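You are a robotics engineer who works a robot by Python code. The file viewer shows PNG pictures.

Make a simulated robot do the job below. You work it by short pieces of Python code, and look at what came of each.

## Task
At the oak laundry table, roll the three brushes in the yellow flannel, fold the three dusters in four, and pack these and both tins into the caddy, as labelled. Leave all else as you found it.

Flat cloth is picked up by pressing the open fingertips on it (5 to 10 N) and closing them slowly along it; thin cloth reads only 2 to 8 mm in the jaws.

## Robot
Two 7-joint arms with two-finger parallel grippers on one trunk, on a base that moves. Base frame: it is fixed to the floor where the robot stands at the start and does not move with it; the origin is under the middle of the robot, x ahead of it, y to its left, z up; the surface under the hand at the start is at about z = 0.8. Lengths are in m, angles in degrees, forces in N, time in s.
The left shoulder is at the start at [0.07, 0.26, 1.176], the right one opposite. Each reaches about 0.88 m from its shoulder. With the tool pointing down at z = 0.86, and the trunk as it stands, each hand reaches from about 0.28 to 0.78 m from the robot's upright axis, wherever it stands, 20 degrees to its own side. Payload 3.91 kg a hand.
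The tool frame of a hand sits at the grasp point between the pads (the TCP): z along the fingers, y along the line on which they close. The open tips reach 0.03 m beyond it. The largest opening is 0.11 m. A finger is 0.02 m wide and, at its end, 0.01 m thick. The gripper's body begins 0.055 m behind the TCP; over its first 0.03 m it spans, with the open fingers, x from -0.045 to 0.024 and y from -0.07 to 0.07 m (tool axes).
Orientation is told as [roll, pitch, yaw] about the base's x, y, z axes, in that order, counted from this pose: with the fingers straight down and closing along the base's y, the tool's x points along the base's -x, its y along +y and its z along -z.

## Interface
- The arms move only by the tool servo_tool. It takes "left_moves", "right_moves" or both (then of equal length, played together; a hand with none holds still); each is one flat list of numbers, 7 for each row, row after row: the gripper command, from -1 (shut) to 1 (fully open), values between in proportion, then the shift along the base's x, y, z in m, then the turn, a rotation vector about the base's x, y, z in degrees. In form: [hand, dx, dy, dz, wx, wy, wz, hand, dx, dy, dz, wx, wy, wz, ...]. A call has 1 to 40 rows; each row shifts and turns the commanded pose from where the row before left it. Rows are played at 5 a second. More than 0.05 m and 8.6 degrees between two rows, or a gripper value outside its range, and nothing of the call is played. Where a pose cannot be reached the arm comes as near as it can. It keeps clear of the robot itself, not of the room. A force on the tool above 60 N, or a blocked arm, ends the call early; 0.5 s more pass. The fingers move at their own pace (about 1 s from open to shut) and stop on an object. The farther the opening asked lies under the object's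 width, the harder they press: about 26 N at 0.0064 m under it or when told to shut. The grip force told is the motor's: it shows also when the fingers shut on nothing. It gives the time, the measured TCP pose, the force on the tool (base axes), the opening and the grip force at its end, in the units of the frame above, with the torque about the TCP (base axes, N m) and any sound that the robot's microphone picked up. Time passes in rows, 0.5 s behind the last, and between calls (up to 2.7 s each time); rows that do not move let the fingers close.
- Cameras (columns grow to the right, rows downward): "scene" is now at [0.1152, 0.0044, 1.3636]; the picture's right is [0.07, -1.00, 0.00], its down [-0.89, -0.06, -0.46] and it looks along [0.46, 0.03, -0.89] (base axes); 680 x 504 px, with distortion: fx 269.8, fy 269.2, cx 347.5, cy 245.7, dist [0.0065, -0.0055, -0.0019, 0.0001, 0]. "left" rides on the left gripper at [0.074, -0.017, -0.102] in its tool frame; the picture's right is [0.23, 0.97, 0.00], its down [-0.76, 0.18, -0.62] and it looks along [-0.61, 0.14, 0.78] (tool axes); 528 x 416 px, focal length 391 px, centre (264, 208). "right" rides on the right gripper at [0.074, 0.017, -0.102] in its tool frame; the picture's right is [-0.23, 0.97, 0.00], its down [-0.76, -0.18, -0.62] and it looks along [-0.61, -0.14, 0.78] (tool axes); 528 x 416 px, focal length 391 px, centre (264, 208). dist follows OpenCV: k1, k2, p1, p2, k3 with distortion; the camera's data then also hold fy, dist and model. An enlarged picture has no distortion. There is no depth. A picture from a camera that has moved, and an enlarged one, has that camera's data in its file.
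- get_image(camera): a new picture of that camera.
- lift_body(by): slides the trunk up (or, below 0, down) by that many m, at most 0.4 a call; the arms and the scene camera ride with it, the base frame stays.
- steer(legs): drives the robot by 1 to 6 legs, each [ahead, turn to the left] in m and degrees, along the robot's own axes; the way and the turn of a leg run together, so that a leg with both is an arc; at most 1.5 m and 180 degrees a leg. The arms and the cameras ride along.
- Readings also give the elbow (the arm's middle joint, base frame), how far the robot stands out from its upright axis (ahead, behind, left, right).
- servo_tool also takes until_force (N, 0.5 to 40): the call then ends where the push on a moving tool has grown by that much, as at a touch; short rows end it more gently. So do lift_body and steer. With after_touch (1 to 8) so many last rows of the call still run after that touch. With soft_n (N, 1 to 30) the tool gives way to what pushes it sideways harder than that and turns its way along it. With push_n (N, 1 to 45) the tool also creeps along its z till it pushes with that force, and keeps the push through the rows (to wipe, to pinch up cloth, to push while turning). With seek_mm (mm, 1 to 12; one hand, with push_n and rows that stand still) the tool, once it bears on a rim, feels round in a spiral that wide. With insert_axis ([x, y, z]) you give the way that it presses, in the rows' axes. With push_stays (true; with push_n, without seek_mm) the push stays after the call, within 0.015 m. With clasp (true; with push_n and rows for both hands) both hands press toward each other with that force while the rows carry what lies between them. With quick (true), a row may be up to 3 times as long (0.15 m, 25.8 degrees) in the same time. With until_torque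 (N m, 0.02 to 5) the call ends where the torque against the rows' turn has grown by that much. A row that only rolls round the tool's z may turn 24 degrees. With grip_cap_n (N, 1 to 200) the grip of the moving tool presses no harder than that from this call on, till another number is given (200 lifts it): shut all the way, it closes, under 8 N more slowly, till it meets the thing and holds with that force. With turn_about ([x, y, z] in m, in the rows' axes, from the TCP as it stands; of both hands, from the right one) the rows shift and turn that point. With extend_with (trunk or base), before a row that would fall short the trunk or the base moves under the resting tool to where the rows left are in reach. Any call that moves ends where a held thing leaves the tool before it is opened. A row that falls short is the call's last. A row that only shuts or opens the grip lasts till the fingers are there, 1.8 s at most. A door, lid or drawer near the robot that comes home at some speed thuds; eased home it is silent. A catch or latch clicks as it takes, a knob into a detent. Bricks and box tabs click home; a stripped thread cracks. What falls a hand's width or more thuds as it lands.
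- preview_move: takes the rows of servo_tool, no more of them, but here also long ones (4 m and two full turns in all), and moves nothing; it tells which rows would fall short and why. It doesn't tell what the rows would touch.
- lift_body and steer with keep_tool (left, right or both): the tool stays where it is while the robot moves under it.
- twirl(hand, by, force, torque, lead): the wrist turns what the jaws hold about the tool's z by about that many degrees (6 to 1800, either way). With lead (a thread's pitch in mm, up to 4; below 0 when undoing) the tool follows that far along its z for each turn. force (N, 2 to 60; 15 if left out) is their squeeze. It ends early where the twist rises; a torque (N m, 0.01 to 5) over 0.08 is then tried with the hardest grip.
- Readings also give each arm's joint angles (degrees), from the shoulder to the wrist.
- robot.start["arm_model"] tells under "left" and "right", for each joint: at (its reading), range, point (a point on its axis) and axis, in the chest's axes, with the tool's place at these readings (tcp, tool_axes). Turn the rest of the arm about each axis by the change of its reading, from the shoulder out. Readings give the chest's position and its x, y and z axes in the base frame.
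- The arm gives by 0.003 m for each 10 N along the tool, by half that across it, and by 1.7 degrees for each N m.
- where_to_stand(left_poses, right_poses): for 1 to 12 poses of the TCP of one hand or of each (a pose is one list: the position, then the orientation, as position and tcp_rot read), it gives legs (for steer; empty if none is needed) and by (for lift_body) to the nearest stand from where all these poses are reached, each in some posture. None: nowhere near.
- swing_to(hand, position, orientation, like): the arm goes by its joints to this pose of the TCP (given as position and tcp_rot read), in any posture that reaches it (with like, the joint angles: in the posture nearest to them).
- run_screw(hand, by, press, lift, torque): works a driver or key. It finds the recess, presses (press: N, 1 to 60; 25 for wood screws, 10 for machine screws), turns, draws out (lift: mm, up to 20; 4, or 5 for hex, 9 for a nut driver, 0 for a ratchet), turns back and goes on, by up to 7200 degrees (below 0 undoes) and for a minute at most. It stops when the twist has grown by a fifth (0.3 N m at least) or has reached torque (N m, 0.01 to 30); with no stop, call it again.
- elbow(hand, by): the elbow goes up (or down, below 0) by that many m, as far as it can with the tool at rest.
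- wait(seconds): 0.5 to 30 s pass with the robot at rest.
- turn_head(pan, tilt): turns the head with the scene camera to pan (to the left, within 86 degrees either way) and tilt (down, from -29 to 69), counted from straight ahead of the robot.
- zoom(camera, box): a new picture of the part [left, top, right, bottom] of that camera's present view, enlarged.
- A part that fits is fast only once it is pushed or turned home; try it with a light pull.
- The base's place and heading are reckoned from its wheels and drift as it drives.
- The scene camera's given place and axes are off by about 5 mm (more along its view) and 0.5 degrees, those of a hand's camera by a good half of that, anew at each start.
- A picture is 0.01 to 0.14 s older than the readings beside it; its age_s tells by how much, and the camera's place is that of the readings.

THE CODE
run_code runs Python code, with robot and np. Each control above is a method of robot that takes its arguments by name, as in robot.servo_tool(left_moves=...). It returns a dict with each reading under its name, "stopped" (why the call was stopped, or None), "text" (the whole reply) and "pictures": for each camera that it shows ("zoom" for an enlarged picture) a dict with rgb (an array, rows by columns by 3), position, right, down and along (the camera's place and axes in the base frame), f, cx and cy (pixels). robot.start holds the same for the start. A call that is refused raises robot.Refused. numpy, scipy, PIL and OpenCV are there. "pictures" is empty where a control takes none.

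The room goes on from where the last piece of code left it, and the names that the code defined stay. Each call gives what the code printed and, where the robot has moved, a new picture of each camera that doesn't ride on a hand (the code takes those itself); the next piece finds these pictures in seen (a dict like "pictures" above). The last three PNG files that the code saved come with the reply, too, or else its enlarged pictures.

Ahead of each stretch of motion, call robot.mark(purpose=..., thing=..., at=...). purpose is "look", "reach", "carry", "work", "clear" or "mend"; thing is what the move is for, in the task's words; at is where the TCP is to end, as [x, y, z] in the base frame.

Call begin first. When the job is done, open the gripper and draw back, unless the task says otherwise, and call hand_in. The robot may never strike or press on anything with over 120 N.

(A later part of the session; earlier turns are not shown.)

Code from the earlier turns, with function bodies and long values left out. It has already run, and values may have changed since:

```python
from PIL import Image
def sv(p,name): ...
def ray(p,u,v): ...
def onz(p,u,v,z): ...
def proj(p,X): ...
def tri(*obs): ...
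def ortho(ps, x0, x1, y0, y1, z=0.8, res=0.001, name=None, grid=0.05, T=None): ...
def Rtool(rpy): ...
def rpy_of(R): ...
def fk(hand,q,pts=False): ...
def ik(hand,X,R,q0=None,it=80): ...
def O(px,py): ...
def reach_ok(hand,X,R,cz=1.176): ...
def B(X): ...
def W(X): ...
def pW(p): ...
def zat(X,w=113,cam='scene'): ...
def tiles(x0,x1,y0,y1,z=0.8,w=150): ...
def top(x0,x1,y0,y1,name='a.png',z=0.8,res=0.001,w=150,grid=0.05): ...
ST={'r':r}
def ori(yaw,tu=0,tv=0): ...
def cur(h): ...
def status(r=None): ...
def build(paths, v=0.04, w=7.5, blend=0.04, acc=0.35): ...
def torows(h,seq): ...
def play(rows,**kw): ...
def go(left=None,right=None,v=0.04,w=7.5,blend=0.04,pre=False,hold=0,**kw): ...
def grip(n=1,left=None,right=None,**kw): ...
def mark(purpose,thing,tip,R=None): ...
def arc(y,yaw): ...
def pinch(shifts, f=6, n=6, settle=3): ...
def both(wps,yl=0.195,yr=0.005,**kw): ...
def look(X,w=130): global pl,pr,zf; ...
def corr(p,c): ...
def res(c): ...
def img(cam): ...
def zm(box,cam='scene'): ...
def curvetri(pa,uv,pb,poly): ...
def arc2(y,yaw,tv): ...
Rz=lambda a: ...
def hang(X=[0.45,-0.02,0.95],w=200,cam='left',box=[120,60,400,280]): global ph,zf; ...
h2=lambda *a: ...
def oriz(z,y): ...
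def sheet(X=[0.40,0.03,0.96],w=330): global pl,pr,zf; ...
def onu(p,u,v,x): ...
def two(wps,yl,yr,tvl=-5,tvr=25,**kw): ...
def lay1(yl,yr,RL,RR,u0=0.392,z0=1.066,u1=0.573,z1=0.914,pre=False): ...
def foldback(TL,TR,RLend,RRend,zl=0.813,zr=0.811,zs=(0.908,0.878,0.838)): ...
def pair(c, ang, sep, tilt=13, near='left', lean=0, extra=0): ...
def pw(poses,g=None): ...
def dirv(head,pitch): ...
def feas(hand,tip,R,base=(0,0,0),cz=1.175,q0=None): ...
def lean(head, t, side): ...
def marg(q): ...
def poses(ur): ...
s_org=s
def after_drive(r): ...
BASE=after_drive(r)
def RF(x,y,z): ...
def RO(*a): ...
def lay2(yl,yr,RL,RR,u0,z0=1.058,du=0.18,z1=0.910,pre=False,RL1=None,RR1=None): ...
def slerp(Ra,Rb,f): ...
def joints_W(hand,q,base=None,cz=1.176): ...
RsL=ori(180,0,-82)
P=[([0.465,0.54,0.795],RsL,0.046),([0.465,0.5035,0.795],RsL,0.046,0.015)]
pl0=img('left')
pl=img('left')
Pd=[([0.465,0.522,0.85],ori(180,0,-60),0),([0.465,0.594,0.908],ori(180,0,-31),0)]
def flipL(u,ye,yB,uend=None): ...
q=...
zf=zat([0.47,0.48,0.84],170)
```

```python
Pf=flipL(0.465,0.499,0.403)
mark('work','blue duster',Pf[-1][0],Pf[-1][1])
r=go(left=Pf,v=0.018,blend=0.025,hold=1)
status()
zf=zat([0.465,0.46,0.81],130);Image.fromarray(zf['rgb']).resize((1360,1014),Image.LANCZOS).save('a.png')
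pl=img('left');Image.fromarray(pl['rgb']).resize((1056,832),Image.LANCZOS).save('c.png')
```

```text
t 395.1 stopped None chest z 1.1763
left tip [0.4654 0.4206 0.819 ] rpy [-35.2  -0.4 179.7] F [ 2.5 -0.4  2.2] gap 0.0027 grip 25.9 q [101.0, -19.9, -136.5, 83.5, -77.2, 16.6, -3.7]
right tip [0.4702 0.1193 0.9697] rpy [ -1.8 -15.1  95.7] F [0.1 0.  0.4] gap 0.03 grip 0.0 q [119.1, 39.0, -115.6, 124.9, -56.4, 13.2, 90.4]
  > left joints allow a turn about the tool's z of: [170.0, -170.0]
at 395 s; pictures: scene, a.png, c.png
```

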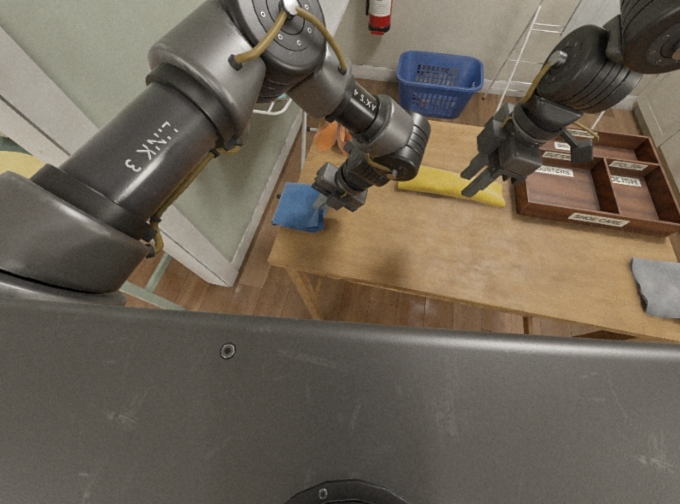

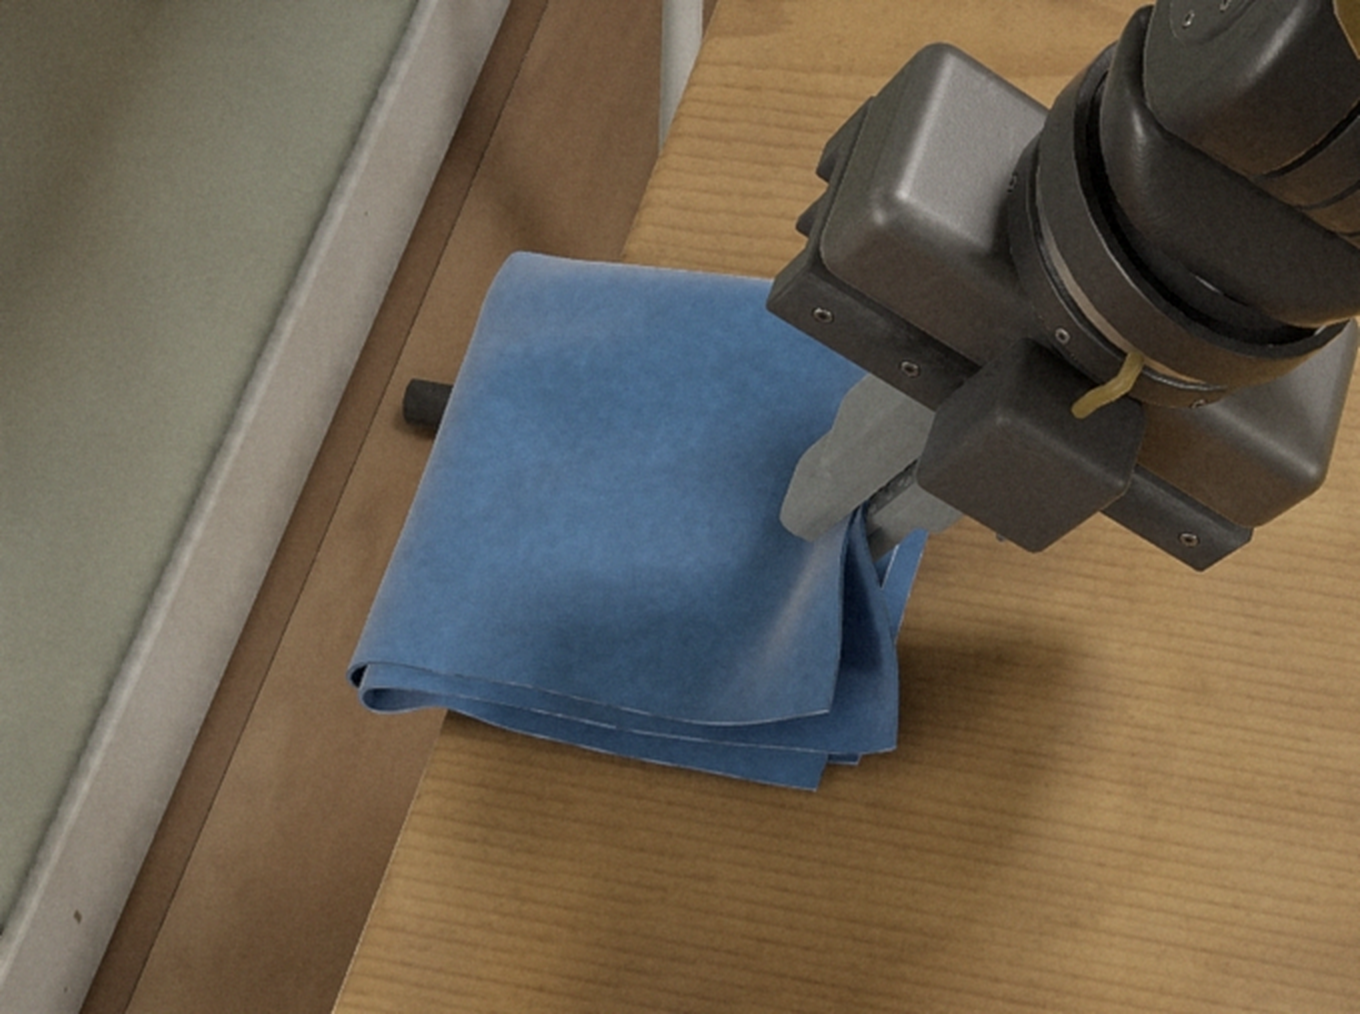

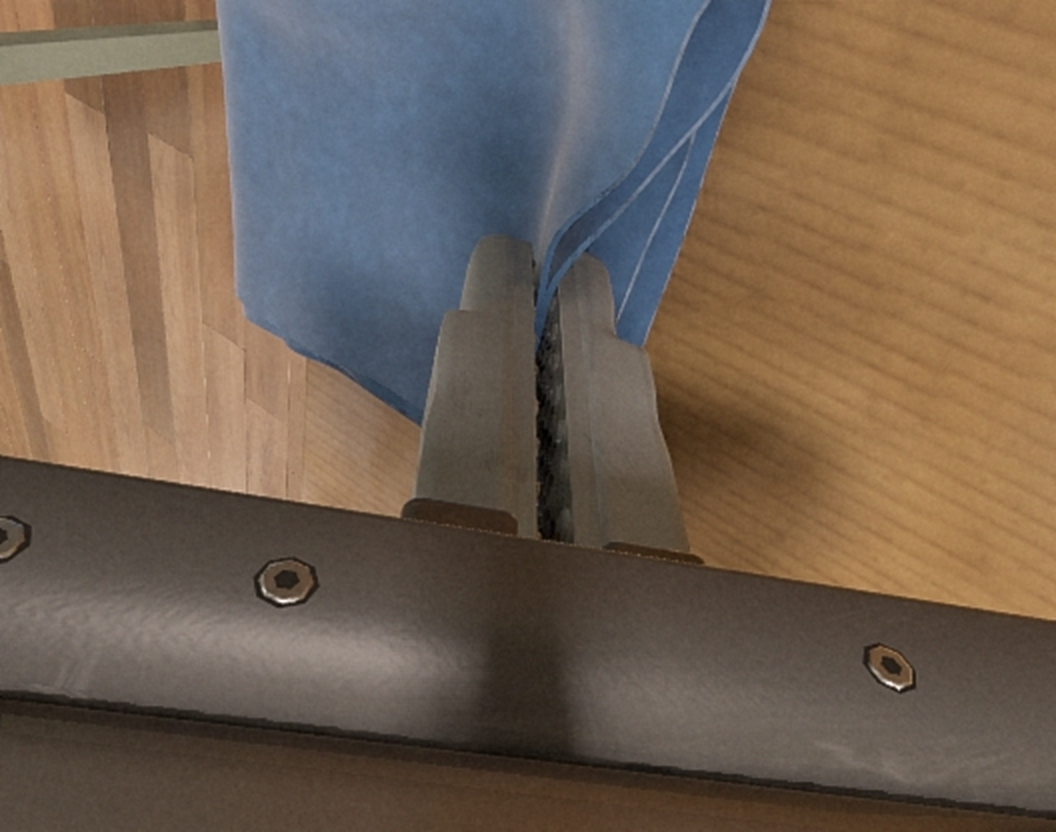

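```python
P=[([0.465,0.4175,0.820],ori(180,0,35),0.016,0.0015),([0.465,0.386,0.825],ori(180,0,27),0.016,0.008),([0.475,0.365,0.885],ori(195,0,10),0.02),([0.56,0.43,0.97],ori(255,8,0),0.034)]
go(left=P,blend=0.015,pre=True)
mark('clear','blue duster',P[-1][0],P[-1][1])
r=go(left=P,blend=0.015)
status()
```

```text
21 rows: every row is in reach
t 399.8 stopped None chest z 1.1758
left tip [0.56   0.4301 0.9699] rpy [   7.7    1.8 -104.8] F [ 0.2  0.2 -0.5] gap 0.0334 grip 0.0 q [111.2, 12.1, -109.7, 87.5, -72.3, 14.1, 51.7]
right tip [0.4703 0.1196 0.9697] rpy [ -1.8 -15.1  95.7] F [0.1 0.1 0.6] gap 0.03 grip 0.0 q [119.1, 39.0, -115.6, 124.9, -56.5, 13.3, 90.4]
  > left joints allow a turn about the tool's z of: [240.0, -120.0]
at 400 s; pictures: scene
```

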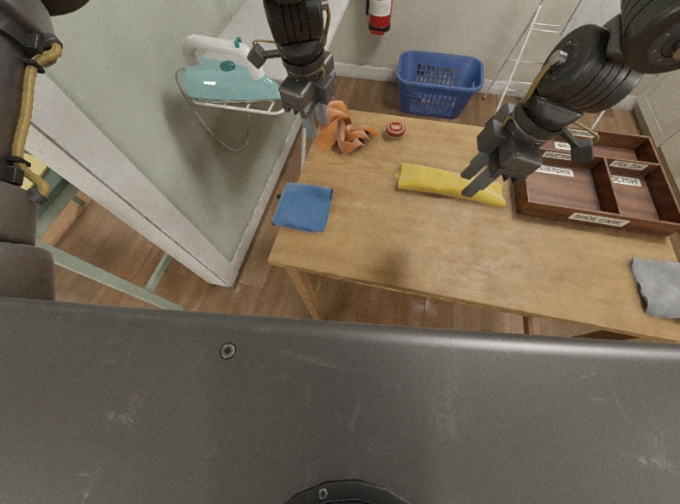

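```python
zf=zat([0.465,0.46,0.81],110);sv(zf,'a.png')
s=img('scene');Image.fromarray(s['rgb']).resize((1360,1008),Image.LANCZOS).save('b.png')
pl=img('left');Image.fromarray(pl['rgb']).resize((1056,832),Image.LANCZOS).save('c.png')
```

```text
at 400 s; pictures: a.png, b.png, c.png
```

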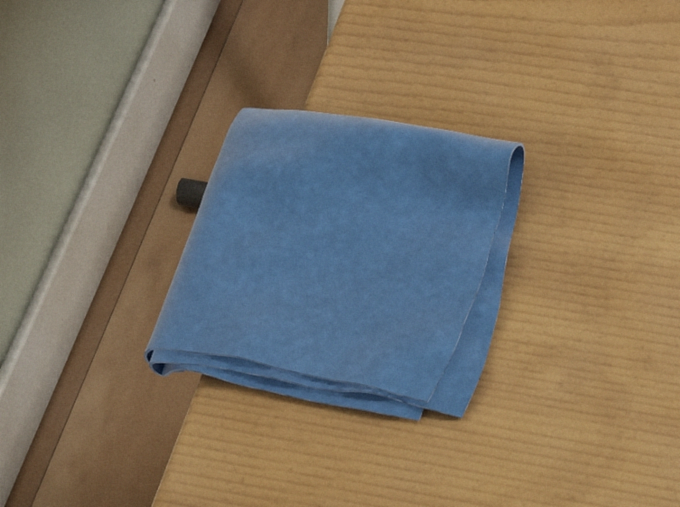

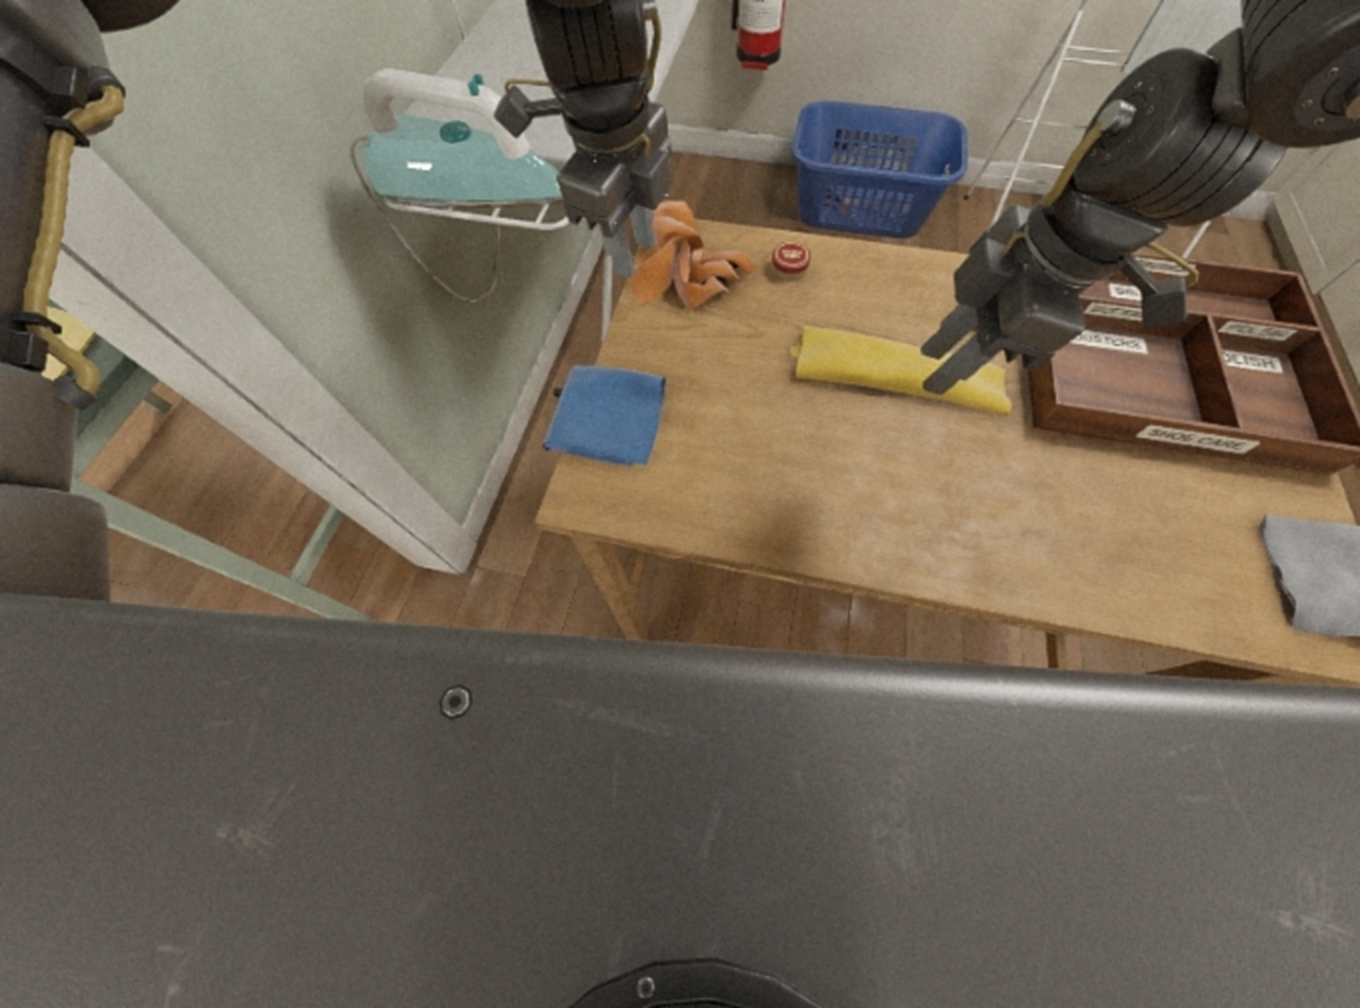

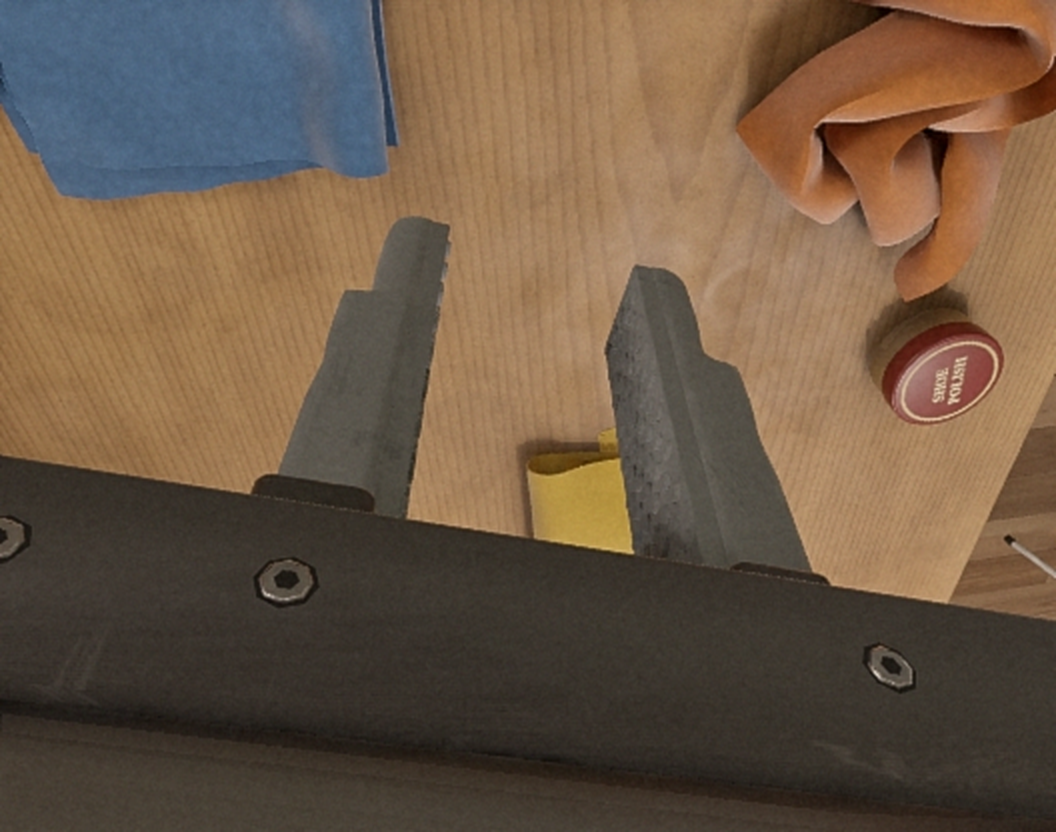

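```python
zl=zm([265,255,345,325]);Image.fromarray(zl['rgb']).resize((1360,1014),Image.LANCZOS).save('a.png')
def bearing(p,uv):
    o,d=ray(p,*uv);return o[:2],d[:2]/np.linalg.norm(d[:2])
def isect(a,b):
    t=np.linalg.solve(np.c_[a[1],-b[1]],b[0]-a[0]);return a[0]+t[0]*a[1]
print('left boundary',isect(bearing(s_org,(420/2,591/2)),bearing(s,(600/2,588/2))))
print('right boundary',isect(bearing(s_org,(455/2,589/2)),bearing(s,(622/2,585/2))))
zo=zat([0.76,0.42,0.82],85);Image.fromarray(zo['rgb']).resize((1360,1014),Image.LANCZOS).save('b.png')
print(ST['r']['stands out'])
```

```text
left boundary [0.3591 0.509 ]
right boundary [0.3825 0.4769]
[0.64, 0.28, 0.38, 0.55]
at 400 s; pictures: a.png, b.png
```

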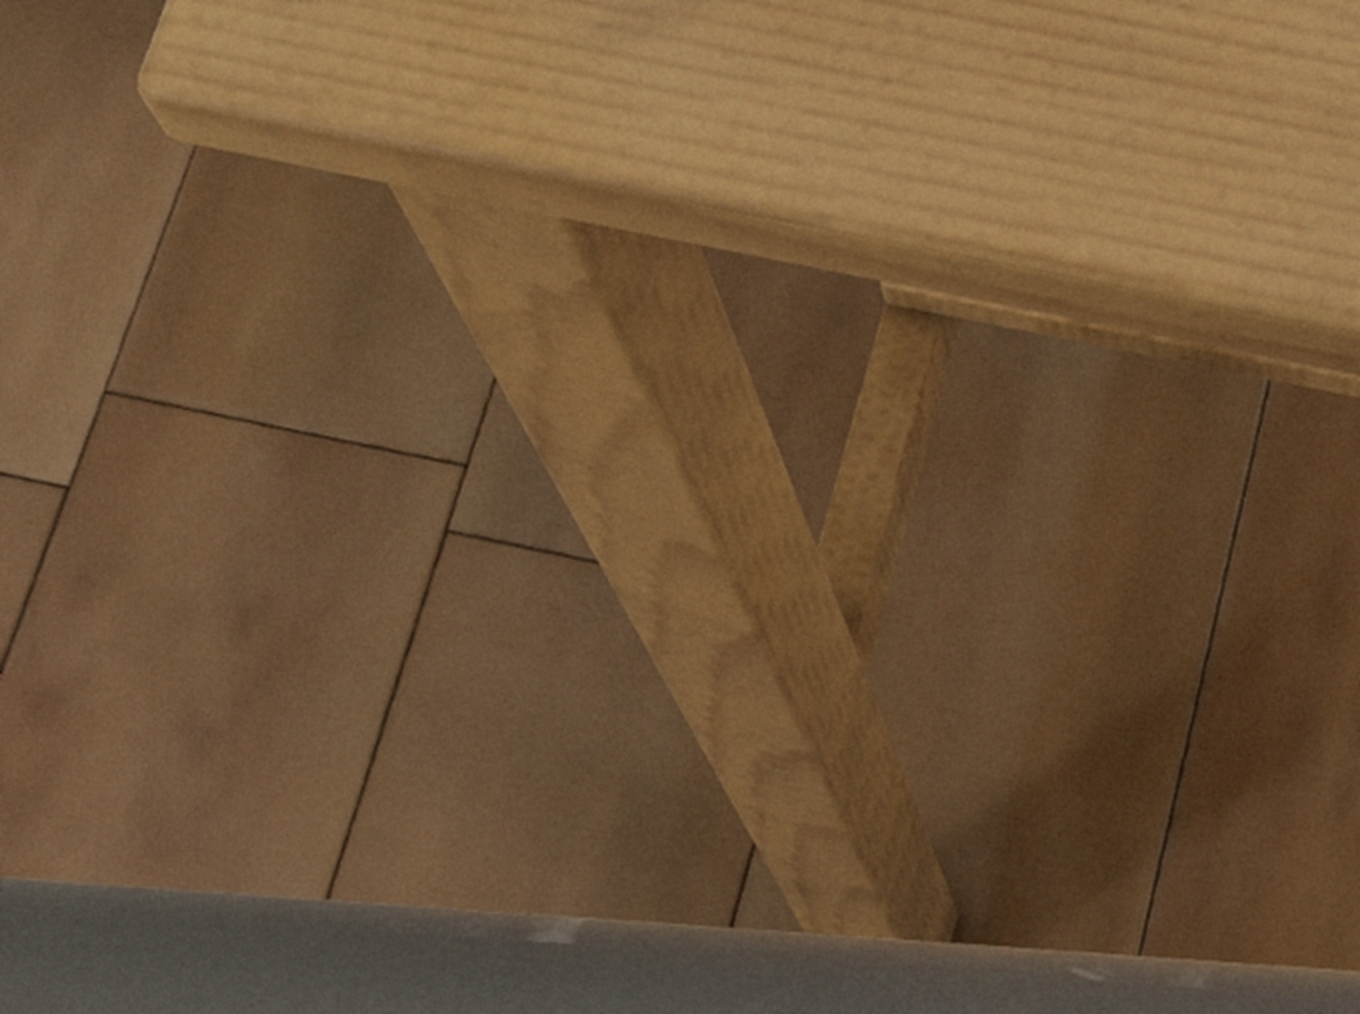

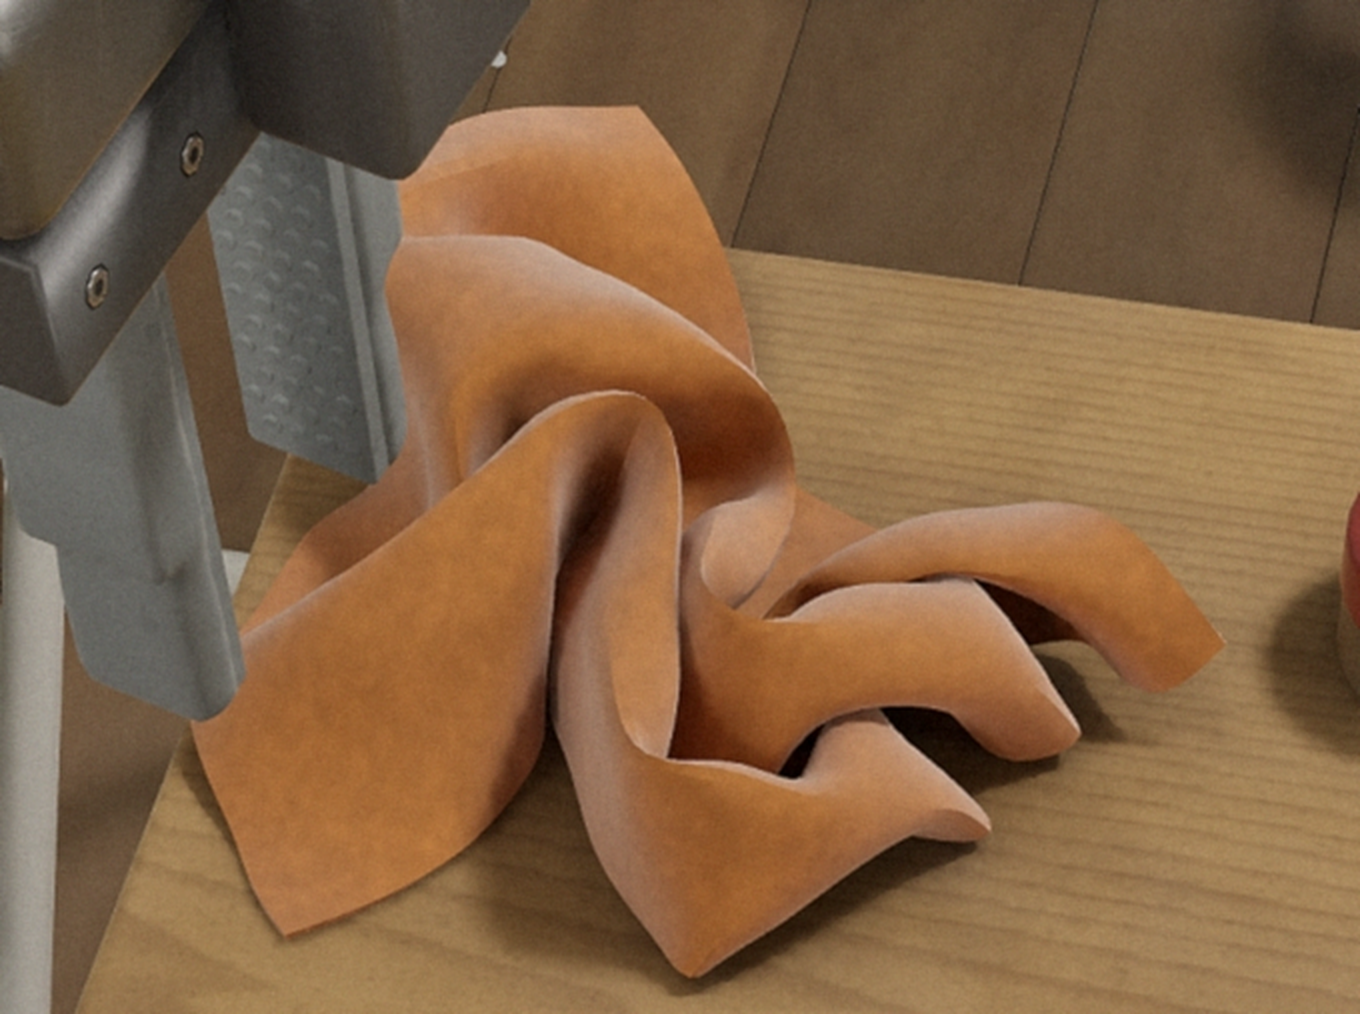

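```python
foot=onz(zl,957/2,915/2,0.0);print('foot far-inner corner',foot)
print('leg near-inner edge',onu(zl,570/2,222/2,foot[0]-0.04),'stretcher',onu(zl,850/2,600/2,foot[0]+0.005))
for z in(0.82,0.84,0.86):print(onz(zo,638/2,106/2,z))
for base in[(0.09,0.235,5),(0.10,0.23,3),(0.08,0.25,8)]:
    out=[]
    for nm,h,tip,R in poses(0.56):
        q,e=feas(h,tip,R,base);out.append(f'{nm}:{marg(q) if e<1e-3 else "X"+str(round(e,3))}')
    print(base,*out,feas('left',[0.82,0.45,0.835],ori(-90,12),base),np.linalg.norm(np.array(base[:2])-(foot[:2]-[0.04,0])))
```

```text
foot far-inner corner [0.3643 0.4489 0.    ]
leg near-inner edge [0.3243 0.4442 0.7303] stretcher [0.3693 0.4485 0.356 ]
[0.8714 0.4555 0.82  ]
[0.8429 0.4482 0.84  ]
[0.8145 0.441  0.86  ]
(0.09, 0.235, 5) Lh:13 Rh:15 Ll:30 Rl:13 Le:18 Re:11 Ls:34 Ld:49 Lf:X0.005 (array([  95.,   -3., -141.,   37.,  -47.,   33.,   52.]), np.float64(0.0001)) 0.3172951785831705
(0.1, 0.23, 3) Lh:12 Rh:15 Ll:29 Rl:10 Le:15 Re:8 Ls:37 Ld:46 Lf:3 (array([  97.,    4., -137.,   49.,  -48.,   25.,   54.]), np.float64(0.0001)) 0.3134552683592435
(0.08, 0.25, 8) Lh:15 Rh:14 Ll:29 Rl:20 Le:23 Re:16 Ls:27 Ld:53 Lf:X0.02 (array([  92.,  -11., -146.,   28.,  -44.,   40.,   54.]), np.float64(0.0124)) 0.3150705823443301
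at 400 s; pictures: none, as the robot has not moved
```

```python
zo0=zo
mark('reach','orange duster',[0.675,0.39,0.97],cur('left')[1])
r=robot.steer(legs=[[0.10,-5]])
BASE=after_drive(r);status()
```

```text
base [0.089 0.246 1.176] heading 3.9 stopped None
t 401.6 stopped None chest z 1.1758
left tip [0.6706 0.3918 0.9707] rpy [   7.8    1.9 -109.3] F [ 0.1  0.4 -0.2] gap 0.0334 grip 0.1 q [111.1, 12.1, -109.7, 87.7, -72.4, 13.9, 52.3]
right tip [0.5549 0.0895 0.9706] rpy [ -1.5 -15.1  90.6] F [-0.1  0.4  0.6] gap 0.03 grip 0.1 q [119.1, 39.1, -115.5, 124.7, -56.5, 13.7, 90.2]
at 402 s; pictures: scene
```

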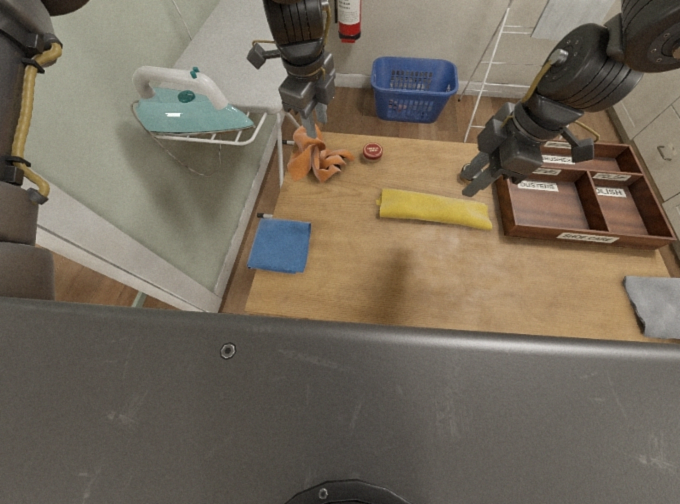

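```python
zo=zat([0.77,0.42,0.83],95);Image.fromarray(zo['rgb']).resize((1360,1014),Image.LANCZOS).save('a.png')
pl=img('left');Image.fromarray(pl['rgb']).resize((1056,832),Image.LANCZOS).save('b.png')
T_=top(0.3,0.9,0.15,0.6,'c.png',res=0.0008)
```

```text
at 402 s; pictures: a.png, b.png, c.png
```

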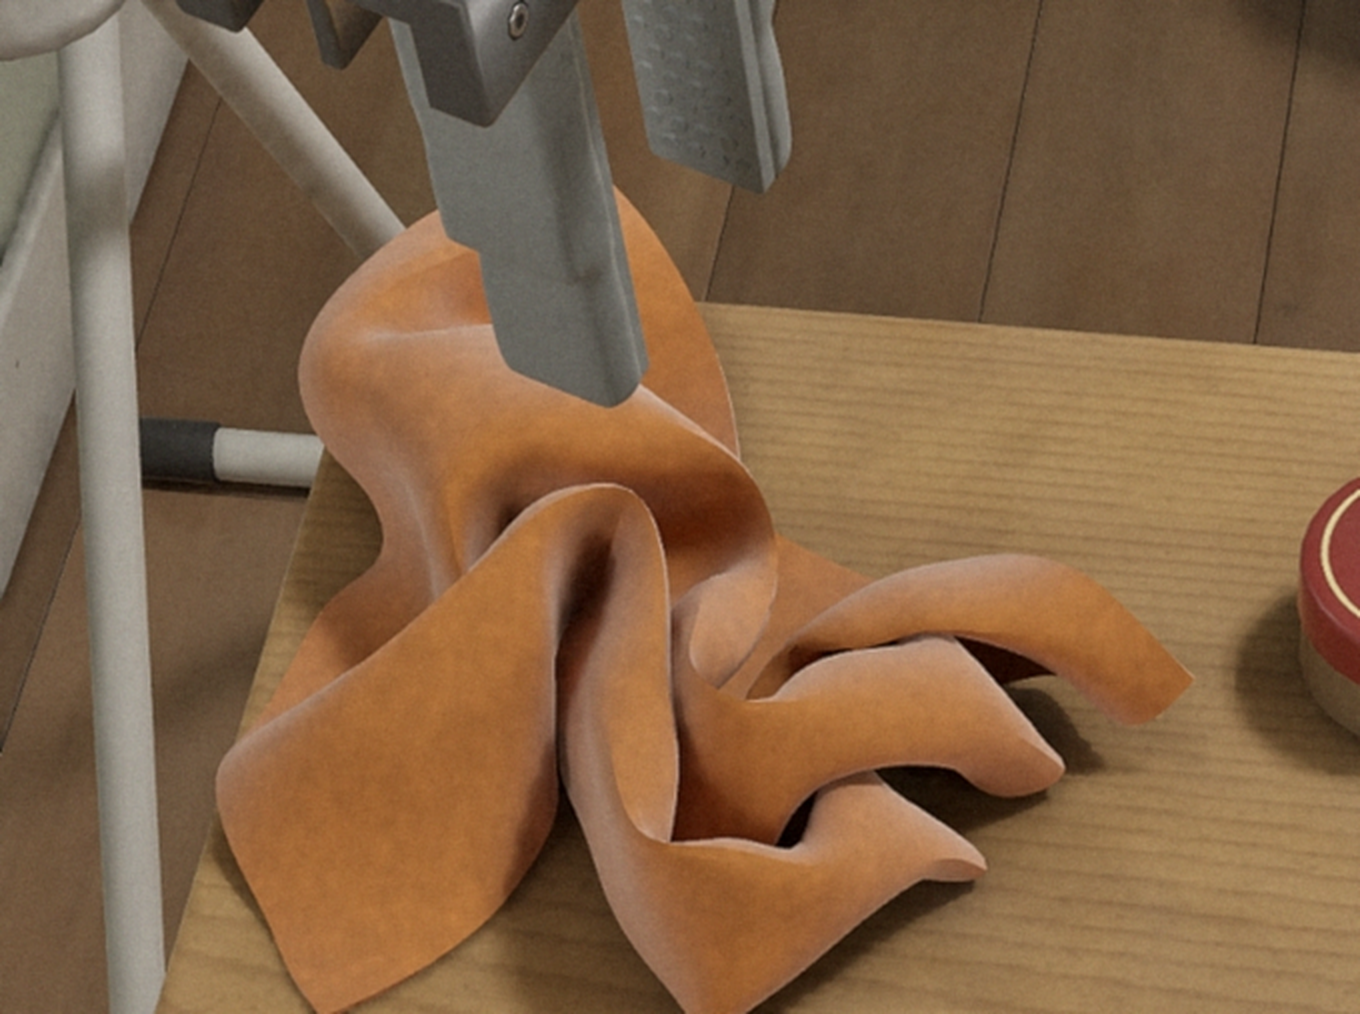

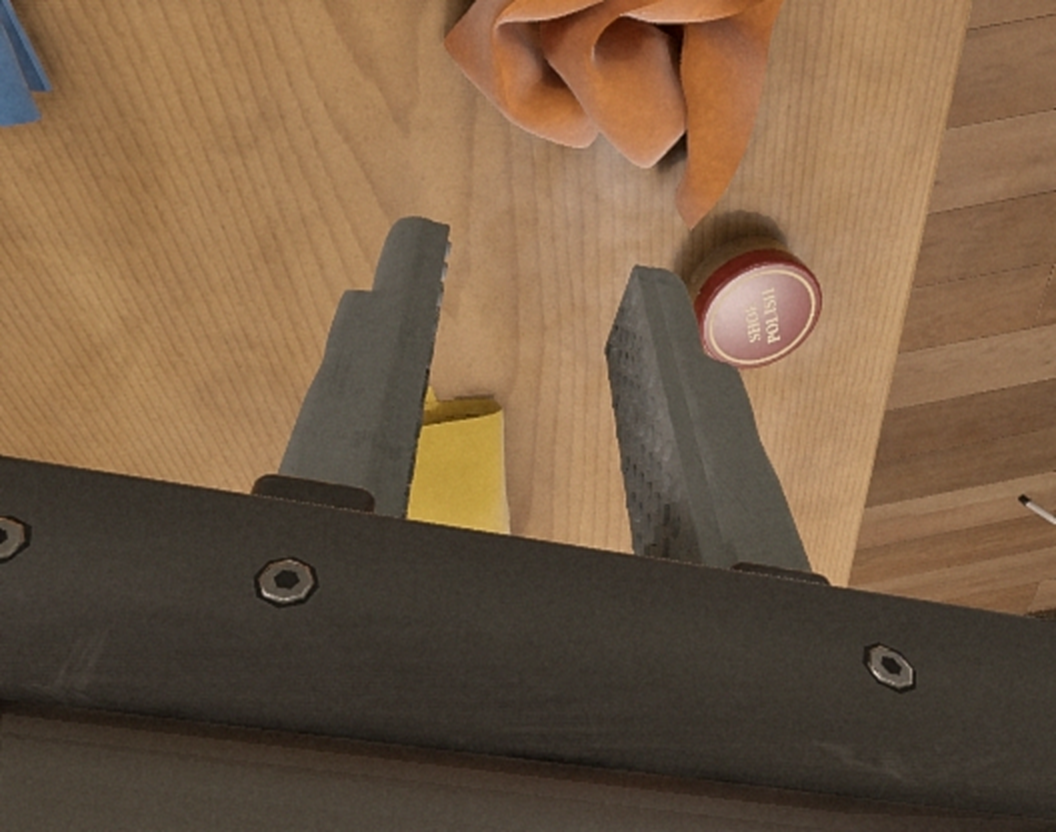

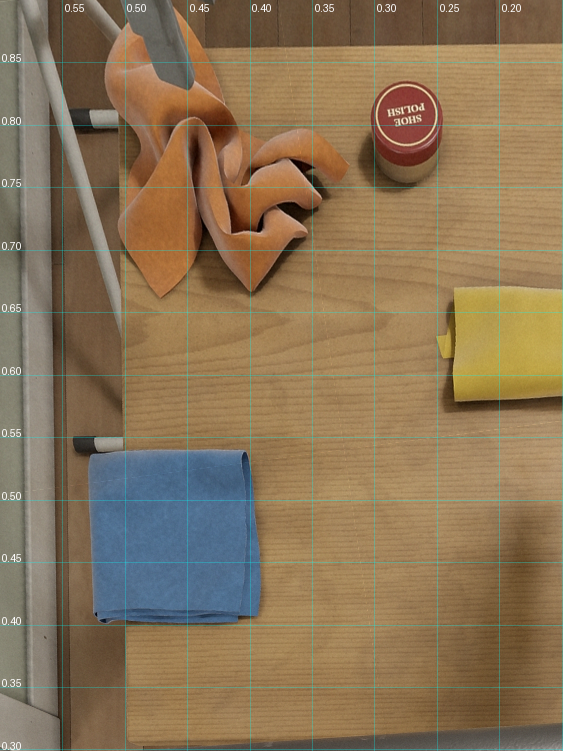

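```python
pr=img('right');uv=proj(pr,[0.78,0.43,0.83])[0];print(uv)
Image.fromarray(pr['rgb']).resize((1056,832),Image.LANCZOS).save('a.png')
```

```text
[153.4628 275.9975]
at 402 s; pictures: a.png
```

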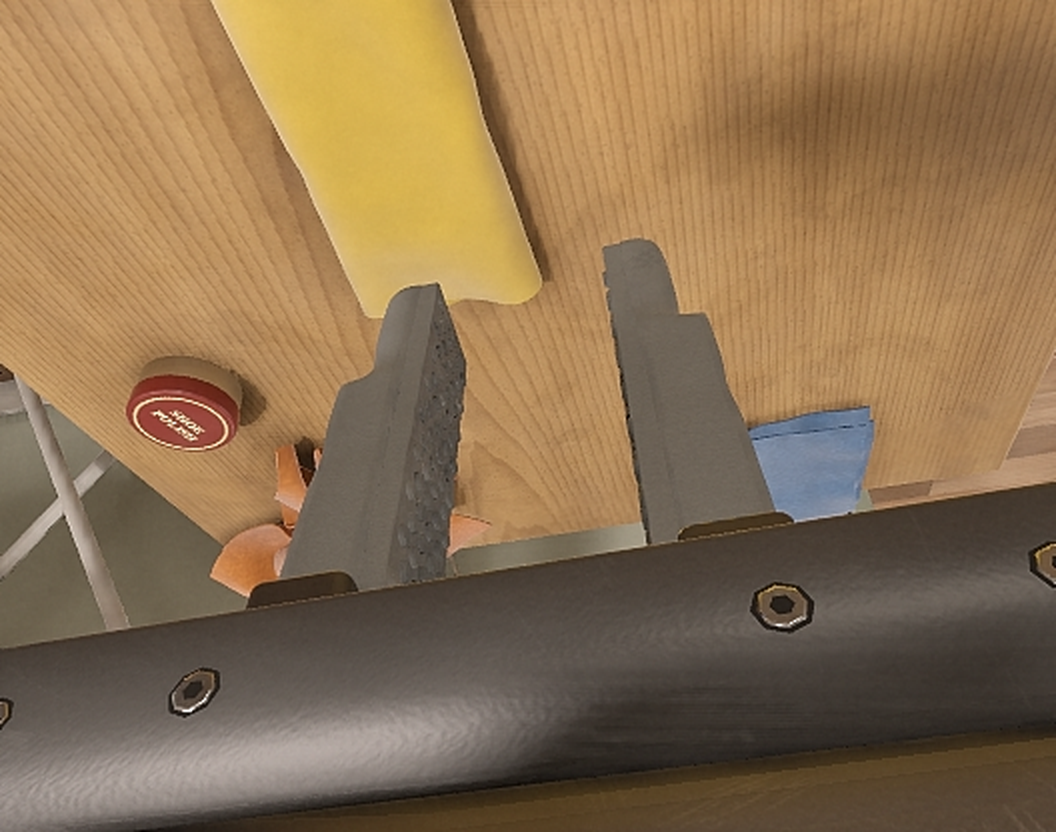

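```python
p3=zm([85,240,175,311],'right');Image.fromarray(p3['rgb']).resize((1056,832),Image.LANCZOS).save('a.png')
print(tri((zo0,638/2,106/2),(pr,210/2,573/2)))
print('arch',tri((zo0,620/2,391/2),(zo,605/2,484/2)))
print('near corner',tri((zo0,287/2,936/2),(pr,491/2,522/2)))
print('right corner',tri((zo,1193/2,678/2),(pl,693/2,228/2)))
```

```text
(array([0.869 , 0.4548, 0.8222]), [0.0004, 0.0004])
arch (array([0.7549, 0.4305, 0.8473]), [0.0001, 0.0001])
near corner (array([0.6591, 0.4701, 0.803 ]), [0.0006, 0.0006])
right corner (array([0.7541, 0.3182, 0.8152]), [0.0014, 0.0014])
at 402 s; pictures: a.png
```

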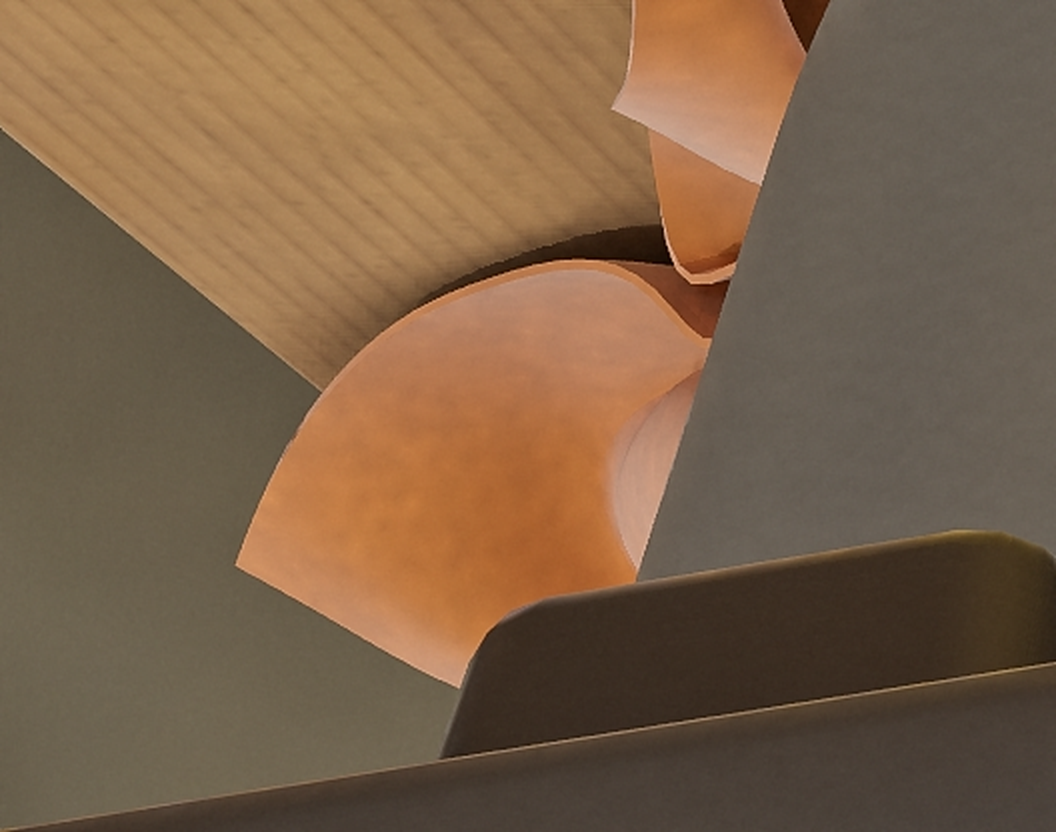

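```python
e0=np.array([(245,635),(300,600),(370,555),(440,497),(500,450),(550,410),(590,393),(630,392)])/2
for uv in[(250,735),(300,700),(360,662),(420,615),(470,570),(520,520),(560,492)]:print(uv,curvetri(zo,np.array(uv)/2,zo0,e0))
print('left fold',tri((zo,218/2,790/2),(zo0,193/2,722/2)))
print('right edge of panel',tri((zo,557/2,800/2),(zo0,545/2,740/2)))
print('behind',tri((zo,325/2,610/2),(zo0,313/2,528/2)),tri((zo,383/2,545/2),(zo0,400/2,460/2)))
```

```text
(250, 735) (array([0.6994, 0.487 , 0.8313]), np.float64(0.0024))
(300, 700) (array([0.7302, 0.49  , 0.8099]), np.float64(0.0))
(360, 662) (array([0.7284, 0.4755, 0.8232]), np.float64(0.0001))
(420, 615) (array([0.7252, 0.4604, 0.8398]), np.float64(0.0))
(470, 570) (array([0.7312, 0.4512, 0.846 ]), np.float64(0.0001))
(520, 520) (array([0.753 , 0.4474, 0.8385]), np.float64(0.0001))
(560, 492) (array([0.7579, 0.4403, 0.8415]), np.float64(0.0))
left fold (array([0.7355, 0.5135, 0.7768]), [0.0011, 0.0011])
right edge of panel (array([0.7267, 0.4404, 0.7932]), [0.0005, 0.0005])
behind (array([0.7586, 0.4923, 0.8055]), [0.0002, 0.0002]) (array([0.7516, 0.4732, 0.8297]), [0.0018, 0.0018])
at 402 s; pictures: none, as the robot has not moved
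```

```python
RLp=ori(-55,0,0)
mark('reach','orange duster',[0.722,0.457,0.82],RLp)
r=go(left=[([0.722,0.457,0.875],RLp,0.032)],hold=1)
status()
pl=img('left');Image.fromarray(pl['rgb']).resize((1056,832),Image.LANCZOS).save('b.png')
zo=zat([0.73,0.45,0.83],70);Image.fromarray(zo['rgb']).resize((1360,1014),Image.LANCZOS).save('a.png')
```

```text
t 403.8 stopped None chest z 1.176
left tip [0.7234 0.4567 0.8742] rpy [ -0.1  -0.1 -54.9] F [ 0.4  0.  -0.4] gap 0.0334 grip 0.1 q [98.2, 9.0, -114.4, 58.6, -74.1, 18.9, 81.7]
right tip [0.5562 0.0891 0.9698] rpy [ -1.4 -15.1  90.6] F [-0.2  0.2  0.7] gap 0.03 grip 0.0 q [119.1, 39.1, -115.6, 124.7, -56.5, 13.7, 90.2]
  > left joints allow a turn about the tool's z of: [270.0, -90.0]
at 404 s; pictures: scene, b.png, a.png
```

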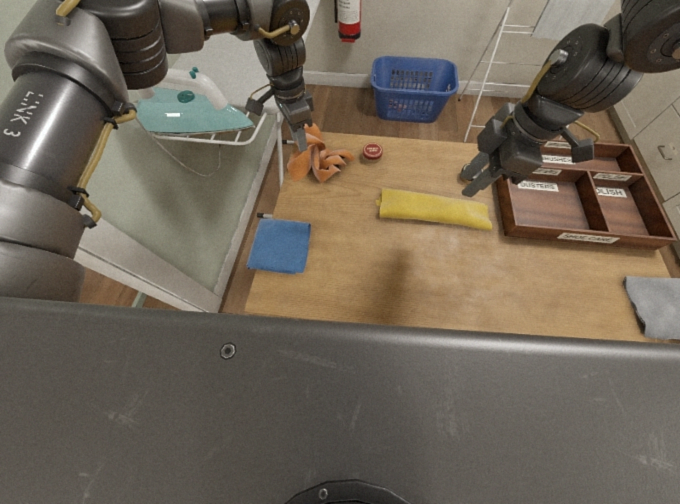

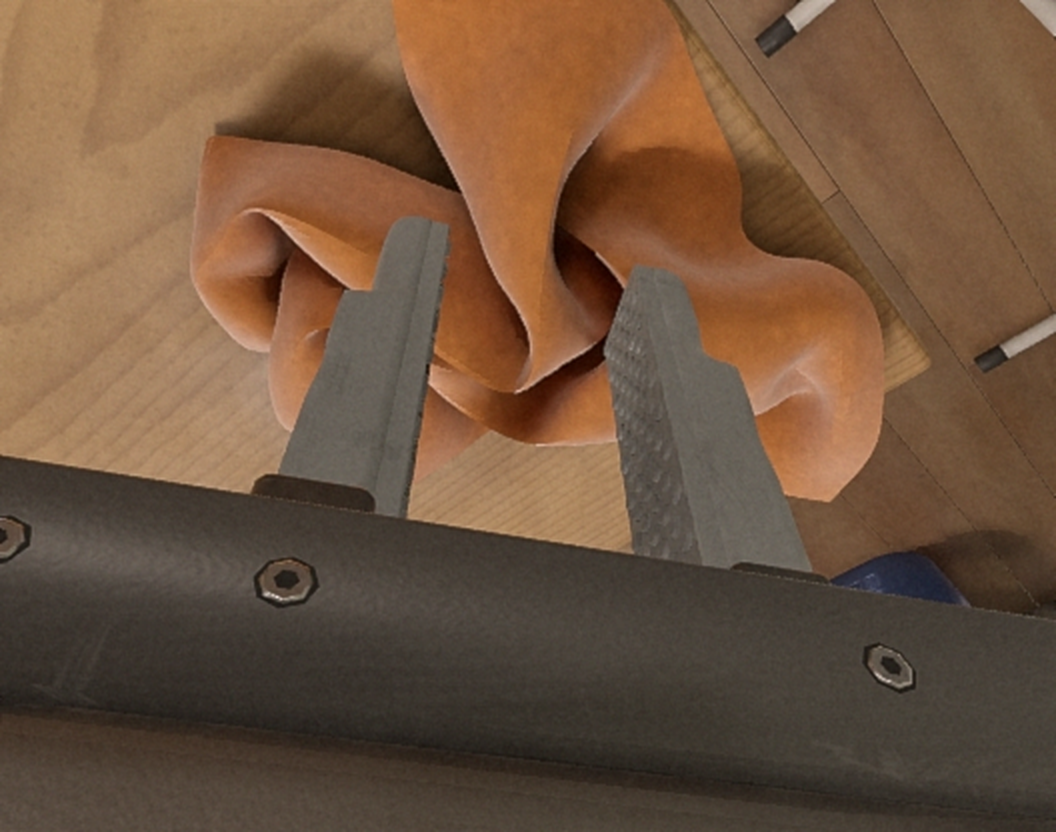

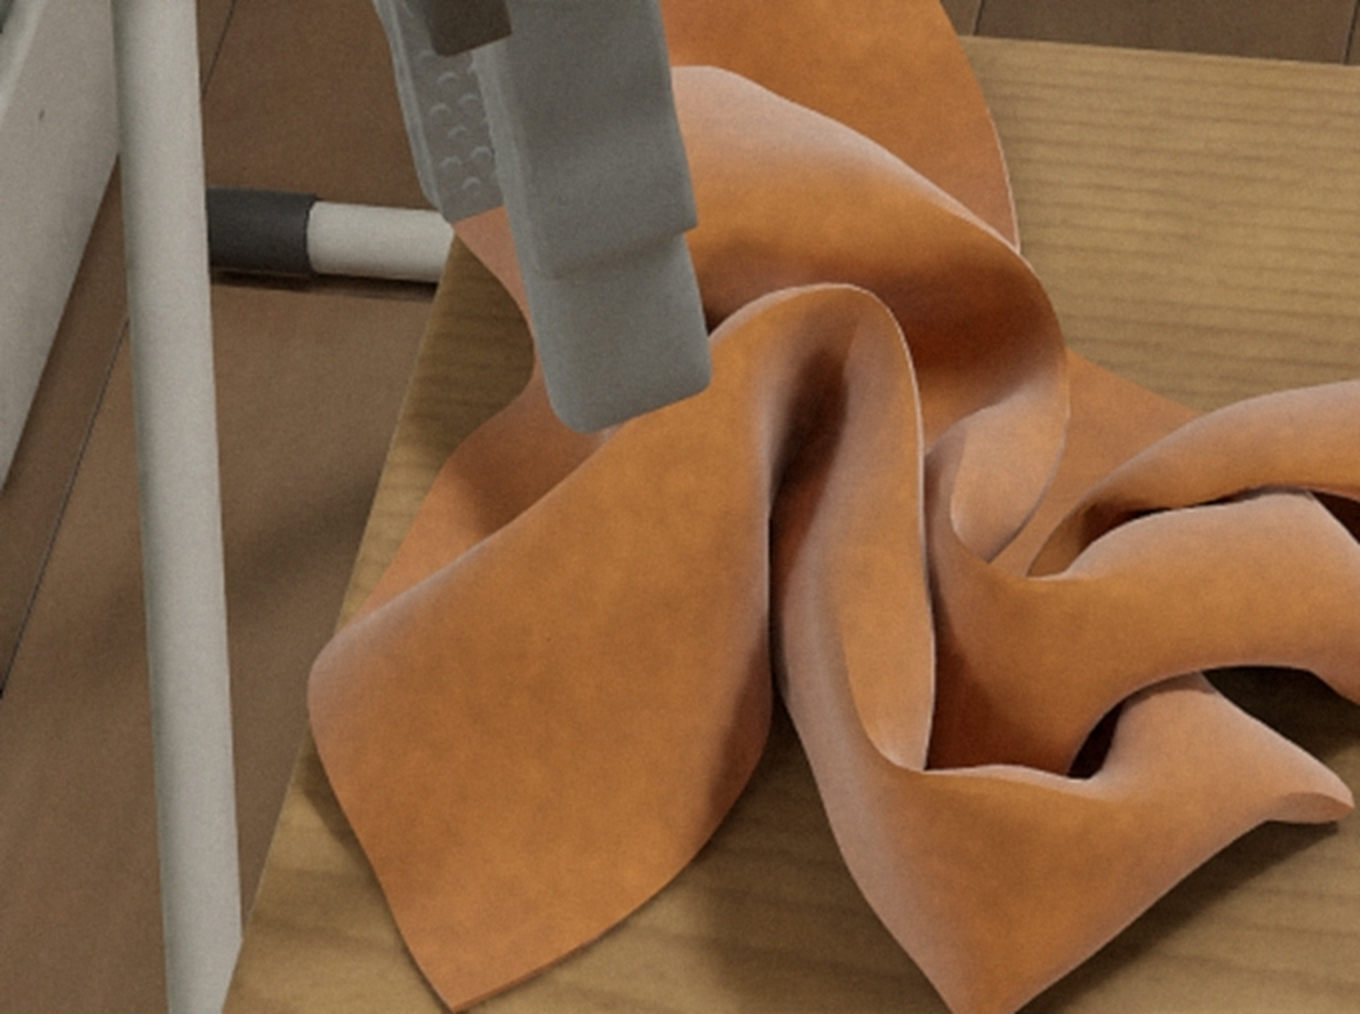

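```python
crest=np.array([(680,35),(650,70),(610,122),(570,175),(553,240),(548,290),(530,370)])/2
for uv in[(330,640),(400,595),(480,545),(560,485),(610,435),(720,325),(790,290)]:print(uv,curvetri(zo,np.array(uv)/2,pl,crest))
X,R=cur('left');g=ST['r']['left_finger_gap']
for sg,uv in((-1,(448,224)),(1,(636,266))):print('model',X+R[:,1]*sg*g/2+R[:,0]*0.01,'seen',onz(pl,uv[0]/2,uv[1]/2,X[2]))
```

```text
(330, 640) (array([0.7261, 0.5033, 0.8011]), np.float64(0.0023))
(400, 595) (array([0.7257, 0.4919, 0.811 ]), np.float64(0.0001))
(480, 545) (array([0.7258, 0.4784, 0.822 ]), np.float64(0.0))
(560, 485) (array([0.7267, 0.4652, 0.8337]), np.float64(0.0001))
(610, 435) (array([0.7309, 0.4581, 0.8396]), np.float64(0.0002))
(720, 325) (array([0.7422, 0.4436, 0.8501]), np.float64(0.0003))
(790, 290) (array([0.7487, 0.435 , 0.8515]), np.float64(0.0))
model [0.704  0.4553 0.8742] seen [0.7041 0.4541 0.8742]
model [0.7313 0.4745 0.8742] seen [0.7335 0.4745 0.8742]
at 404 s; pictures: none, as the robot has not moved
```

```python
RLp=ori(-72,0,0)
r=go(left=[([0.7245,0.465,0.848],RLp,0.032),([0.7245,0.465,0.815],RLp,0.032,0.015)],blend=0.01)
r=go(left=[([0.7245,0.465,0.817],RLp,0.0,0.0005)],hold=2)
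status()
pl=img('left');Image.fromarray(pl['rgb']).resize((1056,832),Image.LANCZOS).save('b.png')
zo=zat([0.72,0.45,0.82],70);sv(zo,'a.png')
```

```text
t 408.4 stopped None chest z 1.1742
left tip [0.7244 0.4649 0.8176] rpy [ -0.2   0.2 -72.1] F [ 0.4  0.3 -0.4] gap 0.0023 grip 25.7 q [94.7, 7.9, -121.5, 56.9, -66.1, 20.3, 65.9]
right tip [0.5562 0.0893 0.9699] rpy [ -1.4 -15.1  90.6] F [ 0.1 -0.1  0.4] gap 0.03 grip 0.1 q [119.3, 39.1, -115.5, 124.6, -56.6, 14.0, 90.3]
  > left joints allow a turn about the tool's z of: [250.0, -120.0]
at 408 s; pictures: scene, b.png, a.png
```

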